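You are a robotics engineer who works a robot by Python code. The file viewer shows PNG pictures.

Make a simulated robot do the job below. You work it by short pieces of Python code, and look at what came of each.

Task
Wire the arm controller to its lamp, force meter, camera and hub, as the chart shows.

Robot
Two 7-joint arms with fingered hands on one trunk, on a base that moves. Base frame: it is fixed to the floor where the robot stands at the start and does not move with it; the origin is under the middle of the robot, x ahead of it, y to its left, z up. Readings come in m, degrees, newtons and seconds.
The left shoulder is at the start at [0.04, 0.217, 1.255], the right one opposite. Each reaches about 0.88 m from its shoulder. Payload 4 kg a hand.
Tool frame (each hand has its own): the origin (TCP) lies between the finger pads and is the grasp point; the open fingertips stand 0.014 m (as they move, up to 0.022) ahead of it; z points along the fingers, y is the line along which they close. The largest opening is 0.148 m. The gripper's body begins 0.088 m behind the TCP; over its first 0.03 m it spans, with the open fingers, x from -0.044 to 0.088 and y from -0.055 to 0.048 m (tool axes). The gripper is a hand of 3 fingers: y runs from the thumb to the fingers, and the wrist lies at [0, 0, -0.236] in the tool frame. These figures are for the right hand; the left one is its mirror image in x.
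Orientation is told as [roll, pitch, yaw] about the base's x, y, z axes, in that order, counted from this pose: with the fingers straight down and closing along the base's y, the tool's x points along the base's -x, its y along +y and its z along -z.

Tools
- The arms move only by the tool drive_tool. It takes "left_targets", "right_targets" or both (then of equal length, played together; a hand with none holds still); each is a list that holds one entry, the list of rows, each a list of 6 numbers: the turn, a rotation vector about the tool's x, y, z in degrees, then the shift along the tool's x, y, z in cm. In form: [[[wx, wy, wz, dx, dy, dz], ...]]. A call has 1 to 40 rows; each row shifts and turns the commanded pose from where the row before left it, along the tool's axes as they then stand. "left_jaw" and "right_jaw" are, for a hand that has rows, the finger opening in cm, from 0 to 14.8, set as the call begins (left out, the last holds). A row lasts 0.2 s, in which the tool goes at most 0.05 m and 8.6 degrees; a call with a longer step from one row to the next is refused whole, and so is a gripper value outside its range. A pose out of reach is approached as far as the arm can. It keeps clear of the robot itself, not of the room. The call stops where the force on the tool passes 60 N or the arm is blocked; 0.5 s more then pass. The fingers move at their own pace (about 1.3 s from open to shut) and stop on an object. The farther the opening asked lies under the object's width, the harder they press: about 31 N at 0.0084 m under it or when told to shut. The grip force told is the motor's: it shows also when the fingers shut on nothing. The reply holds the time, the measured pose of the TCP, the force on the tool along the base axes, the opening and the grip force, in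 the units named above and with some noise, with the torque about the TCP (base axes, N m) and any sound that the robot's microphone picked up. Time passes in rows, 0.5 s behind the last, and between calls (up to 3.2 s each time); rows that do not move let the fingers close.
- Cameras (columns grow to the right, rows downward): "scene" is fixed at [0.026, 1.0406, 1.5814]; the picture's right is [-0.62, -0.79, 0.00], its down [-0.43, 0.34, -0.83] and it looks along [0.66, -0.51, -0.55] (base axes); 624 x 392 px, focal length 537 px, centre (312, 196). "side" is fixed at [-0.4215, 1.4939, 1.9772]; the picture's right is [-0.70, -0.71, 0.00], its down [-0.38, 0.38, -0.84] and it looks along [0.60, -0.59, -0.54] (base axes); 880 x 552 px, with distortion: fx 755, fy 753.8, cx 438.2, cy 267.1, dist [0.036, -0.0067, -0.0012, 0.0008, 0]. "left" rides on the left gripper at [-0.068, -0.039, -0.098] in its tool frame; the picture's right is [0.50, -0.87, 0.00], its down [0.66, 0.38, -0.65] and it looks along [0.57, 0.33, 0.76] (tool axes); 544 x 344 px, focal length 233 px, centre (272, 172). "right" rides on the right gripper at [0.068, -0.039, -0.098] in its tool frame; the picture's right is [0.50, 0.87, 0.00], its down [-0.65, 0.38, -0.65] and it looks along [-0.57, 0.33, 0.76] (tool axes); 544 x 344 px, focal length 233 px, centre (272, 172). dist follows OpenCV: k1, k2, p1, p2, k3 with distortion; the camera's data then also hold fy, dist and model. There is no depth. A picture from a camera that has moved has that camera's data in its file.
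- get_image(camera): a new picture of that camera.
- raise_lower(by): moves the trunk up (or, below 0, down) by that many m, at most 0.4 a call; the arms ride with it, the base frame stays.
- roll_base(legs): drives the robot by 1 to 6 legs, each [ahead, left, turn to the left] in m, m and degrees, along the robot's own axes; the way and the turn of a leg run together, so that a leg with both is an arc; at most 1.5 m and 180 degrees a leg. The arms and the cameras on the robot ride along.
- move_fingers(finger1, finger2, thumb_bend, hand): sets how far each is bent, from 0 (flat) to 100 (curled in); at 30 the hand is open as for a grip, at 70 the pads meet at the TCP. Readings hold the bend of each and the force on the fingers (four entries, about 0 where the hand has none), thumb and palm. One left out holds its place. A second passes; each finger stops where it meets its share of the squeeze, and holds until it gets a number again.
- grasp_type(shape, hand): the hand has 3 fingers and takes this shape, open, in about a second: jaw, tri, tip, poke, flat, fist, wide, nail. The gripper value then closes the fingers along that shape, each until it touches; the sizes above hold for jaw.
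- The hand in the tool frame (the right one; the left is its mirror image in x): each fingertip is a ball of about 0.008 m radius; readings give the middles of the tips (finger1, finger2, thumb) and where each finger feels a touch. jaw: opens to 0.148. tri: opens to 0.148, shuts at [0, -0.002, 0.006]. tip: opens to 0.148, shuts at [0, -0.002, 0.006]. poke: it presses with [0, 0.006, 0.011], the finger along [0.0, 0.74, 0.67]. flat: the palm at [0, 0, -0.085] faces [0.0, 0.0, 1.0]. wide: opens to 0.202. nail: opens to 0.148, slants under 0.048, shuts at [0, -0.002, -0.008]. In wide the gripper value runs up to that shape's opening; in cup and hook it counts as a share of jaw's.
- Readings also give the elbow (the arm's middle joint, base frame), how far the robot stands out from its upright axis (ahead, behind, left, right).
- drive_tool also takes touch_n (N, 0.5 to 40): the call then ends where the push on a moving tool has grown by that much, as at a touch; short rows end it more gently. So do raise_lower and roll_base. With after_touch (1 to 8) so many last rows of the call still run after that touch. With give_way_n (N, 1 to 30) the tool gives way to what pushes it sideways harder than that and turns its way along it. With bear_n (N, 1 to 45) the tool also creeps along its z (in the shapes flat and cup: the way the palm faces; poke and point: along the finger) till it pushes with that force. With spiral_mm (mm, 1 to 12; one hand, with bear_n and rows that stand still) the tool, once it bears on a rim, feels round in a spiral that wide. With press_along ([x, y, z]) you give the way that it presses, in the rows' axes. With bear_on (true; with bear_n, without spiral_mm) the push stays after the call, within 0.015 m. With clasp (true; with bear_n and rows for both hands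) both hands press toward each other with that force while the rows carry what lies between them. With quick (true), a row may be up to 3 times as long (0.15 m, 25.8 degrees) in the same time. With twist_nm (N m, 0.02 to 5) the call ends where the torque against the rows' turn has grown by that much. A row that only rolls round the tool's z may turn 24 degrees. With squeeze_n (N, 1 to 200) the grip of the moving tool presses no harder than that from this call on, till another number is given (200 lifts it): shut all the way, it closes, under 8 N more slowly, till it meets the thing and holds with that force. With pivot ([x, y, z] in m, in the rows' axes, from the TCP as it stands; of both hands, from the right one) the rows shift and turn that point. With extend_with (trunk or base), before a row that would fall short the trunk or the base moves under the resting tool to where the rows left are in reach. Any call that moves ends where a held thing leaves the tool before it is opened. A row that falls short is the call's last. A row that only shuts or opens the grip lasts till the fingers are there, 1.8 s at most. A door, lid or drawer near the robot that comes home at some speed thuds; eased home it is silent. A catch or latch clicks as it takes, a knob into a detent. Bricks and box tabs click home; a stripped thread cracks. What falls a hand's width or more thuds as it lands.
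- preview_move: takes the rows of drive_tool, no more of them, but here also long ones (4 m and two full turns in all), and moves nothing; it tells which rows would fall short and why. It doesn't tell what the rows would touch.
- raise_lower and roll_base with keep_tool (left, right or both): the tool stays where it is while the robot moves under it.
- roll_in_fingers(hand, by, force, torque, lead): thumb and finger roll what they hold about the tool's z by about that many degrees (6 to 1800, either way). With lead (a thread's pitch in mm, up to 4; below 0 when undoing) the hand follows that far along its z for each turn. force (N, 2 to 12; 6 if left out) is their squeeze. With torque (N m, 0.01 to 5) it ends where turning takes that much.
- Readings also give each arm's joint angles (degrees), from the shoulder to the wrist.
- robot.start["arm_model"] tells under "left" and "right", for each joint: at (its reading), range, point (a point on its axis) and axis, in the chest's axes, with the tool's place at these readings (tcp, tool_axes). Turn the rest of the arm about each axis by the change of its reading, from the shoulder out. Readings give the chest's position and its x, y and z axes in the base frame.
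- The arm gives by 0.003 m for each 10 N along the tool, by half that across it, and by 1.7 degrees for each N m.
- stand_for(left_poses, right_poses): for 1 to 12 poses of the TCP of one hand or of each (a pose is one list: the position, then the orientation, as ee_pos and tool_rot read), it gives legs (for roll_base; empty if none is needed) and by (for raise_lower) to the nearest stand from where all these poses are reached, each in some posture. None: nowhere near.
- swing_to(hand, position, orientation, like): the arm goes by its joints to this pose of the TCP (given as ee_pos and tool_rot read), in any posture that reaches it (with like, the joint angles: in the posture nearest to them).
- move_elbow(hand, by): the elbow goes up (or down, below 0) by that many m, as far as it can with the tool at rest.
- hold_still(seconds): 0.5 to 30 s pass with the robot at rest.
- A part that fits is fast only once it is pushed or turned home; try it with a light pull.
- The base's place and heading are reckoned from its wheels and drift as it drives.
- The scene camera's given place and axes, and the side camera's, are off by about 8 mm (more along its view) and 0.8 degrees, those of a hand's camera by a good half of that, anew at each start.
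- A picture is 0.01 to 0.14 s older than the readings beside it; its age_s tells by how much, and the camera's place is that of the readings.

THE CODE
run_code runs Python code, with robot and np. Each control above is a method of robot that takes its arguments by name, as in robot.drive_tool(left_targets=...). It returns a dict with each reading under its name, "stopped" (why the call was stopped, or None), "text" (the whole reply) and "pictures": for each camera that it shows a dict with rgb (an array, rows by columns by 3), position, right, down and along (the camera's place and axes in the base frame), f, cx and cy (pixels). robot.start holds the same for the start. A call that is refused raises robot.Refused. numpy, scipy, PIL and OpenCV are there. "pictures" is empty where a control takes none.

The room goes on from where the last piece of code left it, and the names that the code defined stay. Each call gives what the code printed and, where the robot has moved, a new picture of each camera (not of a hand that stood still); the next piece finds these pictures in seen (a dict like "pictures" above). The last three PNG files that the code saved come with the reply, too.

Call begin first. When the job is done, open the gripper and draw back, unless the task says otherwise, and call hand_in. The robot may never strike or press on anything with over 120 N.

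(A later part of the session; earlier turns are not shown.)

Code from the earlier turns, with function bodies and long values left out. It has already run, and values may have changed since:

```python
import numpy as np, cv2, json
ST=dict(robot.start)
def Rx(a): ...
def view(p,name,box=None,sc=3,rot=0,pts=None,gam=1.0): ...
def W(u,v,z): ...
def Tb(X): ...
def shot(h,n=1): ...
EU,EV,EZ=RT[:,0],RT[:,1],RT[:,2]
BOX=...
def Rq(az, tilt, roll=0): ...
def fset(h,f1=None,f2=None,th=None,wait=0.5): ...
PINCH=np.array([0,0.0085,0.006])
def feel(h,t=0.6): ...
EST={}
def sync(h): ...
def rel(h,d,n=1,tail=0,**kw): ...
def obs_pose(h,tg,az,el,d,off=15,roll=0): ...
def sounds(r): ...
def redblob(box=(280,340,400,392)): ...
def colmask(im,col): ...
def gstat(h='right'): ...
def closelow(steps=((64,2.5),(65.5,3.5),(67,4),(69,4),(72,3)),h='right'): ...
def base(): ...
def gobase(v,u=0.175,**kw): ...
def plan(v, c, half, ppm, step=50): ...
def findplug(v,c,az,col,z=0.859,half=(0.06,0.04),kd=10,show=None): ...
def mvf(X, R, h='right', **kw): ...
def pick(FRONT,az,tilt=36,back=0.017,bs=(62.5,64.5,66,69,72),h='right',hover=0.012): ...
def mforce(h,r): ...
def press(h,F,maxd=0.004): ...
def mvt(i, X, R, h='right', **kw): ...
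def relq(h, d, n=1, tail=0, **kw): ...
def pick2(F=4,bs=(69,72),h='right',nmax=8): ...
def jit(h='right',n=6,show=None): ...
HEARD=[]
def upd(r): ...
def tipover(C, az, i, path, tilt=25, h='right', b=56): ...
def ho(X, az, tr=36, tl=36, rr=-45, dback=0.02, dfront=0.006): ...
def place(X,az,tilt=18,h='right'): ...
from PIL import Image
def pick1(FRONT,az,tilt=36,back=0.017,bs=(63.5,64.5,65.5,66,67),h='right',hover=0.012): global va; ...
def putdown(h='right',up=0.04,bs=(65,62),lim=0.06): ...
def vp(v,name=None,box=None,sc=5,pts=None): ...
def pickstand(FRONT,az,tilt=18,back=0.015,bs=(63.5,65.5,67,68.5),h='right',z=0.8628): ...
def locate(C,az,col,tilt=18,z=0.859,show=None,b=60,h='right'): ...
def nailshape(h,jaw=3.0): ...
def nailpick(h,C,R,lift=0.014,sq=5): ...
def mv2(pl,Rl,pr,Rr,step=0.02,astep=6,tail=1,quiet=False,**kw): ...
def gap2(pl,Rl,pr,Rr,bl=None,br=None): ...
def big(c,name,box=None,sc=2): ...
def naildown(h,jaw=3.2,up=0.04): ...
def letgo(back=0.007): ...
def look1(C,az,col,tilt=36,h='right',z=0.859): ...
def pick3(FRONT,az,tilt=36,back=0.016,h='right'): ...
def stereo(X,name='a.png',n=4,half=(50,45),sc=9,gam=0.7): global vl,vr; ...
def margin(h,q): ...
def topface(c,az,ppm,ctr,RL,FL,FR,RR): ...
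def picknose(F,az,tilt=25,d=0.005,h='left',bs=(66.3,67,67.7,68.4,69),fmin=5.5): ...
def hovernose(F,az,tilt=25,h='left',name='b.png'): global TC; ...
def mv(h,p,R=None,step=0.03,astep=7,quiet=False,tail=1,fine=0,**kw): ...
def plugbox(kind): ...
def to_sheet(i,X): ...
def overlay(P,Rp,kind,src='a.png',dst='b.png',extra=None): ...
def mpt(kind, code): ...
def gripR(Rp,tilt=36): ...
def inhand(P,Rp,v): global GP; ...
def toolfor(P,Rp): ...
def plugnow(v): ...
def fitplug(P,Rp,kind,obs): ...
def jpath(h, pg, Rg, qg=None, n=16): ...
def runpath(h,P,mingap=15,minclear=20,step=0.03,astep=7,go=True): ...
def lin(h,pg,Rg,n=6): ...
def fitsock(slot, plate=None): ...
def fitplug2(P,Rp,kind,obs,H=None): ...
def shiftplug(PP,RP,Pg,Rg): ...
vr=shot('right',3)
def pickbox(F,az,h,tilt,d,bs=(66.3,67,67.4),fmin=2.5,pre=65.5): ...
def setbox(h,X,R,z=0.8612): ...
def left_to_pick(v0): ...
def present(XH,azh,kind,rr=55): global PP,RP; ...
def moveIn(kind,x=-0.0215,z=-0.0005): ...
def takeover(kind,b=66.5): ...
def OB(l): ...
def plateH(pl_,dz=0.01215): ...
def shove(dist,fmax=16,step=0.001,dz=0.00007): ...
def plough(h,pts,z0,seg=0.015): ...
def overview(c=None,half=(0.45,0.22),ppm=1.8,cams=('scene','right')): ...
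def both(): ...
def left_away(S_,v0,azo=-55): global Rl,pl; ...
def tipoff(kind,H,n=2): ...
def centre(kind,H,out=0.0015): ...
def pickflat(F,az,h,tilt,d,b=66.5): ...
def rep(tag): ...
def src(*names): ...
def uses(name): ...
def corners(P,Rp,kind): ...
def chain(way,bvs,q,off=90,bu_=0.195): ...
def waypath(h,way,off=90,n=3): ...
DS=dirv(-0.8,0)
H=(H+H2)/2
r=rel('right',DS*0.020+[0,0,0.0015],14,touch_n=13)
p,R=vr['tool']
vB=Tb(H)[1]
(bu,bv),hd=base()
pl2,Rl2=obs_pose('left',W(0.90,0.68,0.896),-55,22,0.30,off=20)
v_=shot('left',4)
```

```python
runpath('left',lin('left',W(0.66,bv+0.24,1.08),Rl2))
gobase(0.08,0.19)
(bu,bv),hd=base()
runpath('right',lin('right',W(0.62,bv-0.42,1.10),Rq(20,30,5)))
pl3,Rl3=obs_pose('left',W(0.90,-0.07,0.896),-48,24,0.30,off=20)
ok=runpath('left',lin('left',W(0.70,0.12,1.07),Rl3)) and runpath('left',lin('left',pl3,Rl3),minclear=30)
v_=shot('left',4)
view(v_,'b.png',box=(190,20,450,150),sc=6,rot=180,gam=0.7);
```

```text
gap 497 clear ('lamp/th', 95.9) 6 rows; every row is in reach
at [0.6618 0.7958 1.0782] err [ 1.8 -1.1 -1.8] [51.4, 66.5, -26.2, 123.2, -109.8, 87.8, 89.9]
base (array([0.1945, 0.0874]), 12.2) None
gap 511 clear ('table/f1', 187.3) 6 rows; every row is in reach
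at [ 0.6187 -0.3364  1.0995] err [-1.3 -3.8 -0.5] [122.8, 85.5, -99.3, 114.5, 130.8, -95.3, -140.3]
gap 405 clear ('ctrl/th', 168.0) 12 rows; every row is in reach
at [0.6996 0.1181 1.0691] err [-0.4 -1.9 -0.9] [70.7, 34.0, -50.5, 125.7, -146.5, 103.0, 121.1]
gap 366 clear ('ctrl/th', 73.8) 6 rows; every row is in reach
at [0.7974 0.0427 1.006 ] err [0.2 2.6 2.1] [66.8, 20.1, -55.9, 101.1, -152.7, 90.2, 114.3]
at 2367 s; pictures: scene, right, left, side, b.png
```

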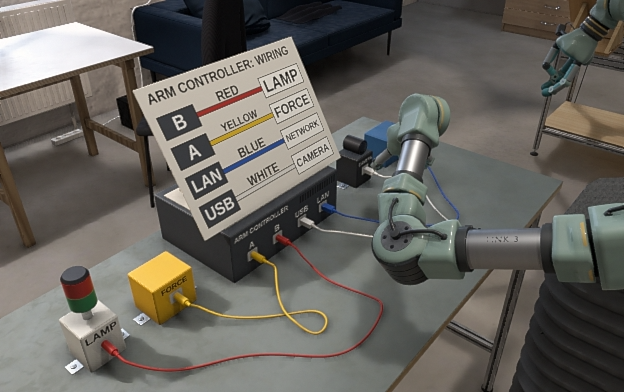

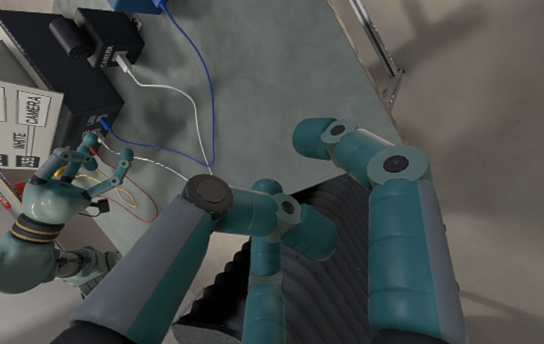

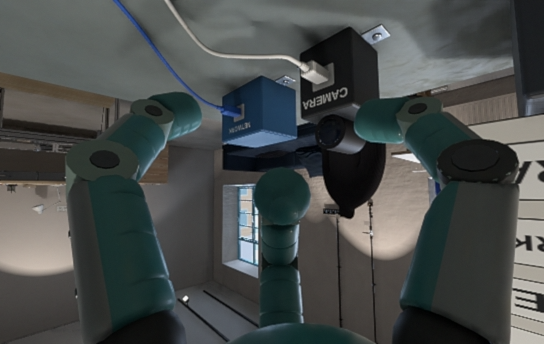

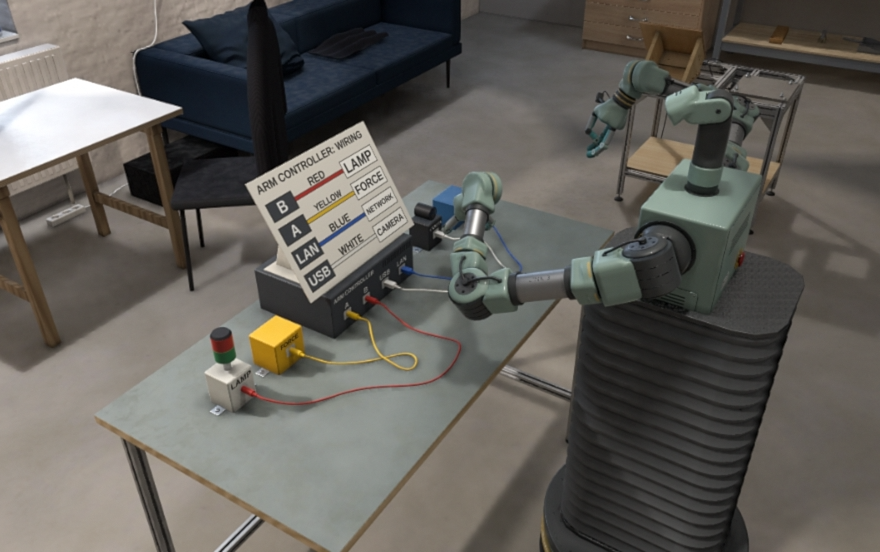

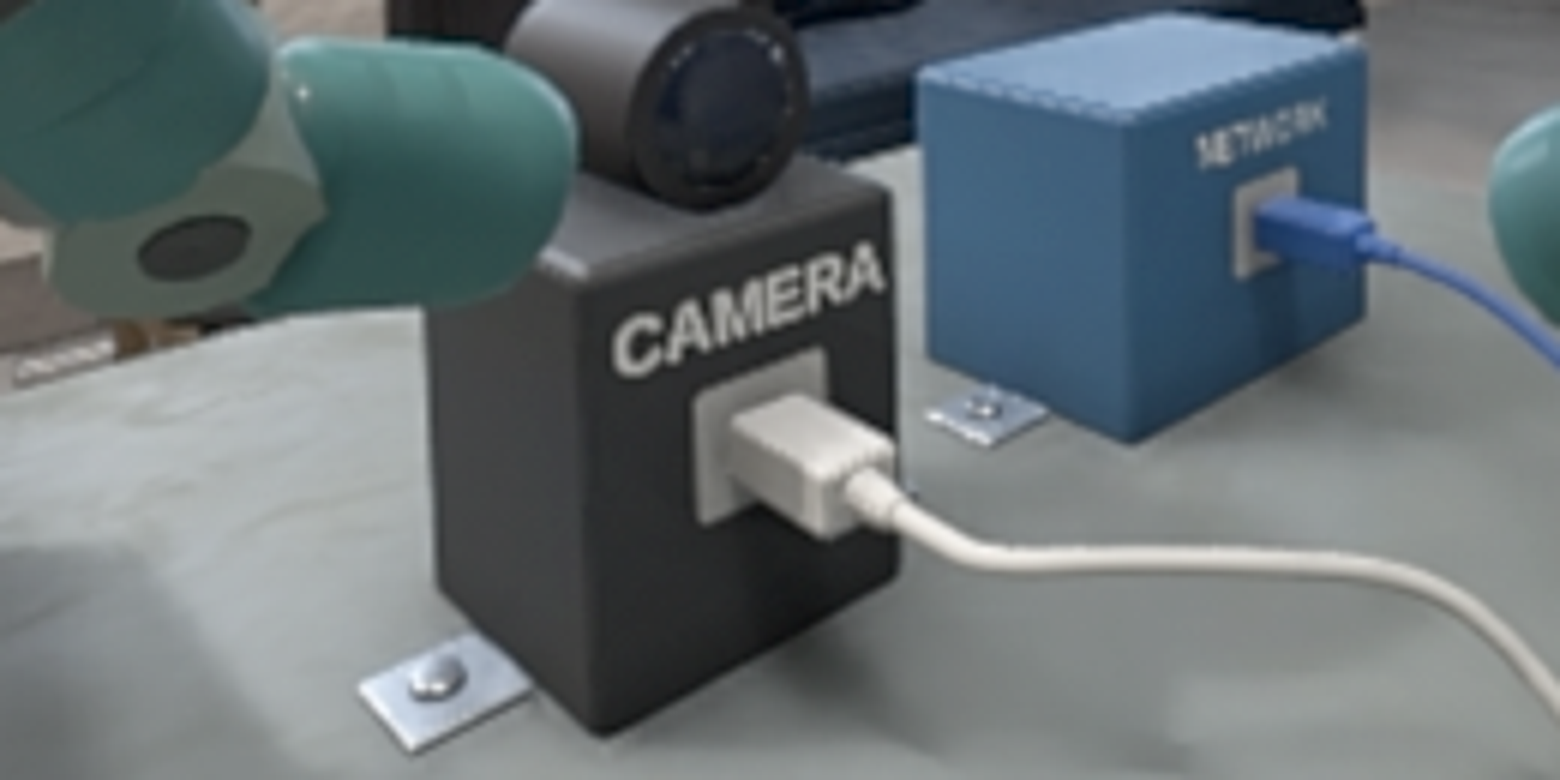

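```python
runpath('left',lin('left',W(0.64,bv+0.22,1.10),Rl3))
fset('left',30,30,None,2.5);fset('left',None,None,30,1.0)
fset('right',None,None,30,2.5);fset('right',30,30,None,2.0)
for h in('left','right'): upd(robot.grasp_type(shape='jaw',hand=h))
gobase(0.06,0.0)
upd(robot.hold_still(seconds=5))
print(ST['left_opening'],ST['right_opening'],ST['left_finger forces'],ST['right_finger forces'],HEARD[-3:])
a0=robot.start['pictures']['side']['rgb'];a1=robot.get_image(camera='side')['pictures']['side']['rgb']
cr=lambda a:np.array(Image.fromarray(np.ascontiguousarray(a[100:500,80:640])).resize((840,600),Image.BICUBIC))
Image.fromarray(np.hstack([cr(a0),cr(a1)])).save('a.png')
```

```text
gap 398 clear ('ctrl/th', 85.4) 12 rows; every row is in reach
at [0.6411 0.3086 1.0988] err [ 1.1  1.2 -1.2] [57.2, 66.8, -27.5, 131.6, -115.9, 92.8, 105.1]
left bend [30.0, 30.0, 36.0] ff [0.1, 0.1, 0.1, 0.1, 0.0, 0.1] gf 0.1 tips [[-71.0, 41.6, 6.0], [70.8, 41.0, 6.0], [0.2, -62.7, 5.9]] F [-0.   0.1 -0.1]
left bend [30.0, 30.0, 30.0] ff [0.0, 0.0, 0.0, 0.0, 0.0, 0.0] gf 0.1 tips [[-71.0, 41.6, 6.0], [70.8, 41.0, 6.0], [0.1, -82.5, 6.6]] F [ 0.3 -0.1  0. ]
right bend [61.0, 61.0, 32.0] ff [0.1, 0.0, 0.1, 0.1, 0.0, 0.0] gf 0.1 tips [[21.2, 12.0, 4.2], [-21.6, 11.7, 6.3], [-0.7, -84.9, 5.2]] F [-0.1 -0.2  0. ]
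right bend [30.0, 30.0, 30.0] ff [0.0, 0.0, 0.0, 0.1, 0.0, 0.0] gf 0.0 tips [[70.8, 40.5, 6.1], [-70.5, 41.1, 6.1], [-0.5, -81.8, 6.2]] F [ 0.1 -0.1  0.1]
base (array([0.0002, 0.0572]), 12.5) None
0.1469 0.1471 [0.0, 0.0, 0.1, 0.0, 0.0, 0.0] [0.0, 0.0, 0.0, 0.0, 0.0, 0.1] [(1926.5, 'heard: snap'), (2127.5, 'heard: snap'), (2338.4, 'heard: snap')]
at 2392 s; pictures: scene, right, left, side, a.png
```

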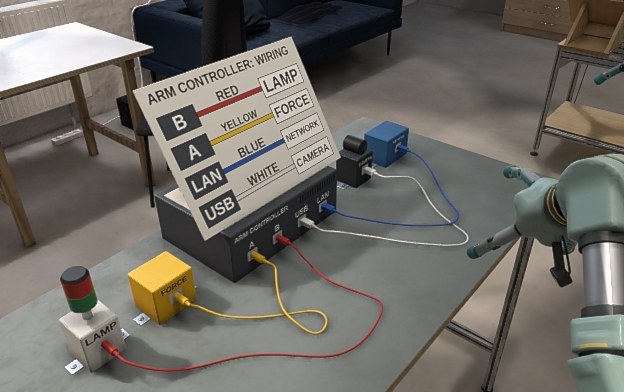

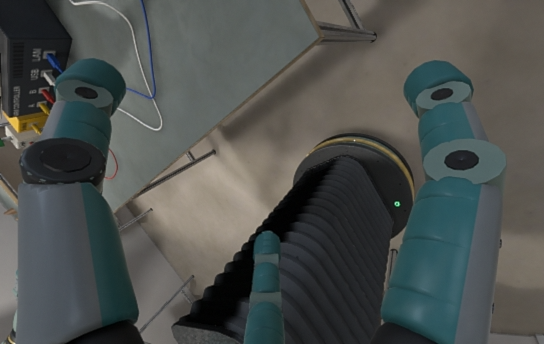

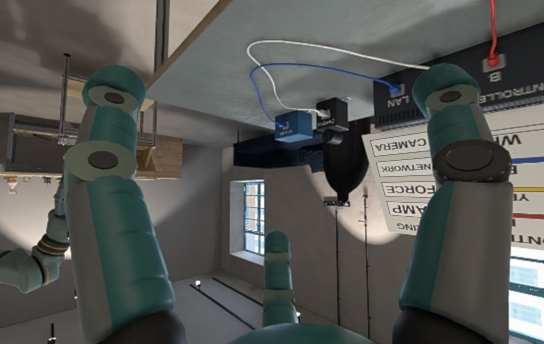

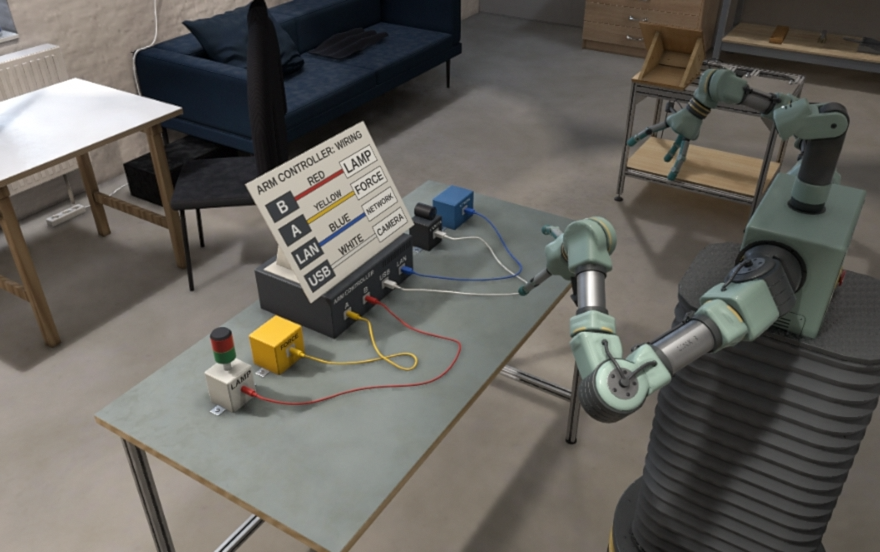

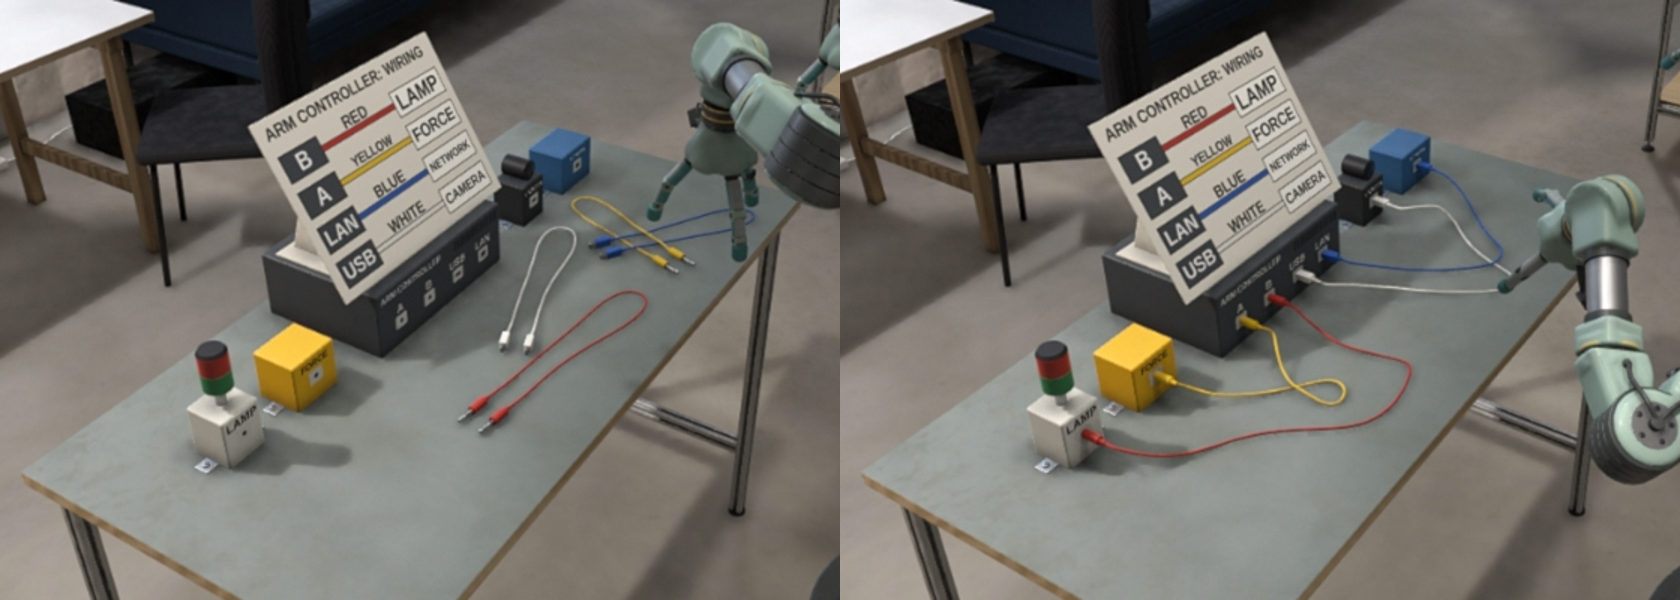

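Request:
hand_in()

```text
Handed in.
```

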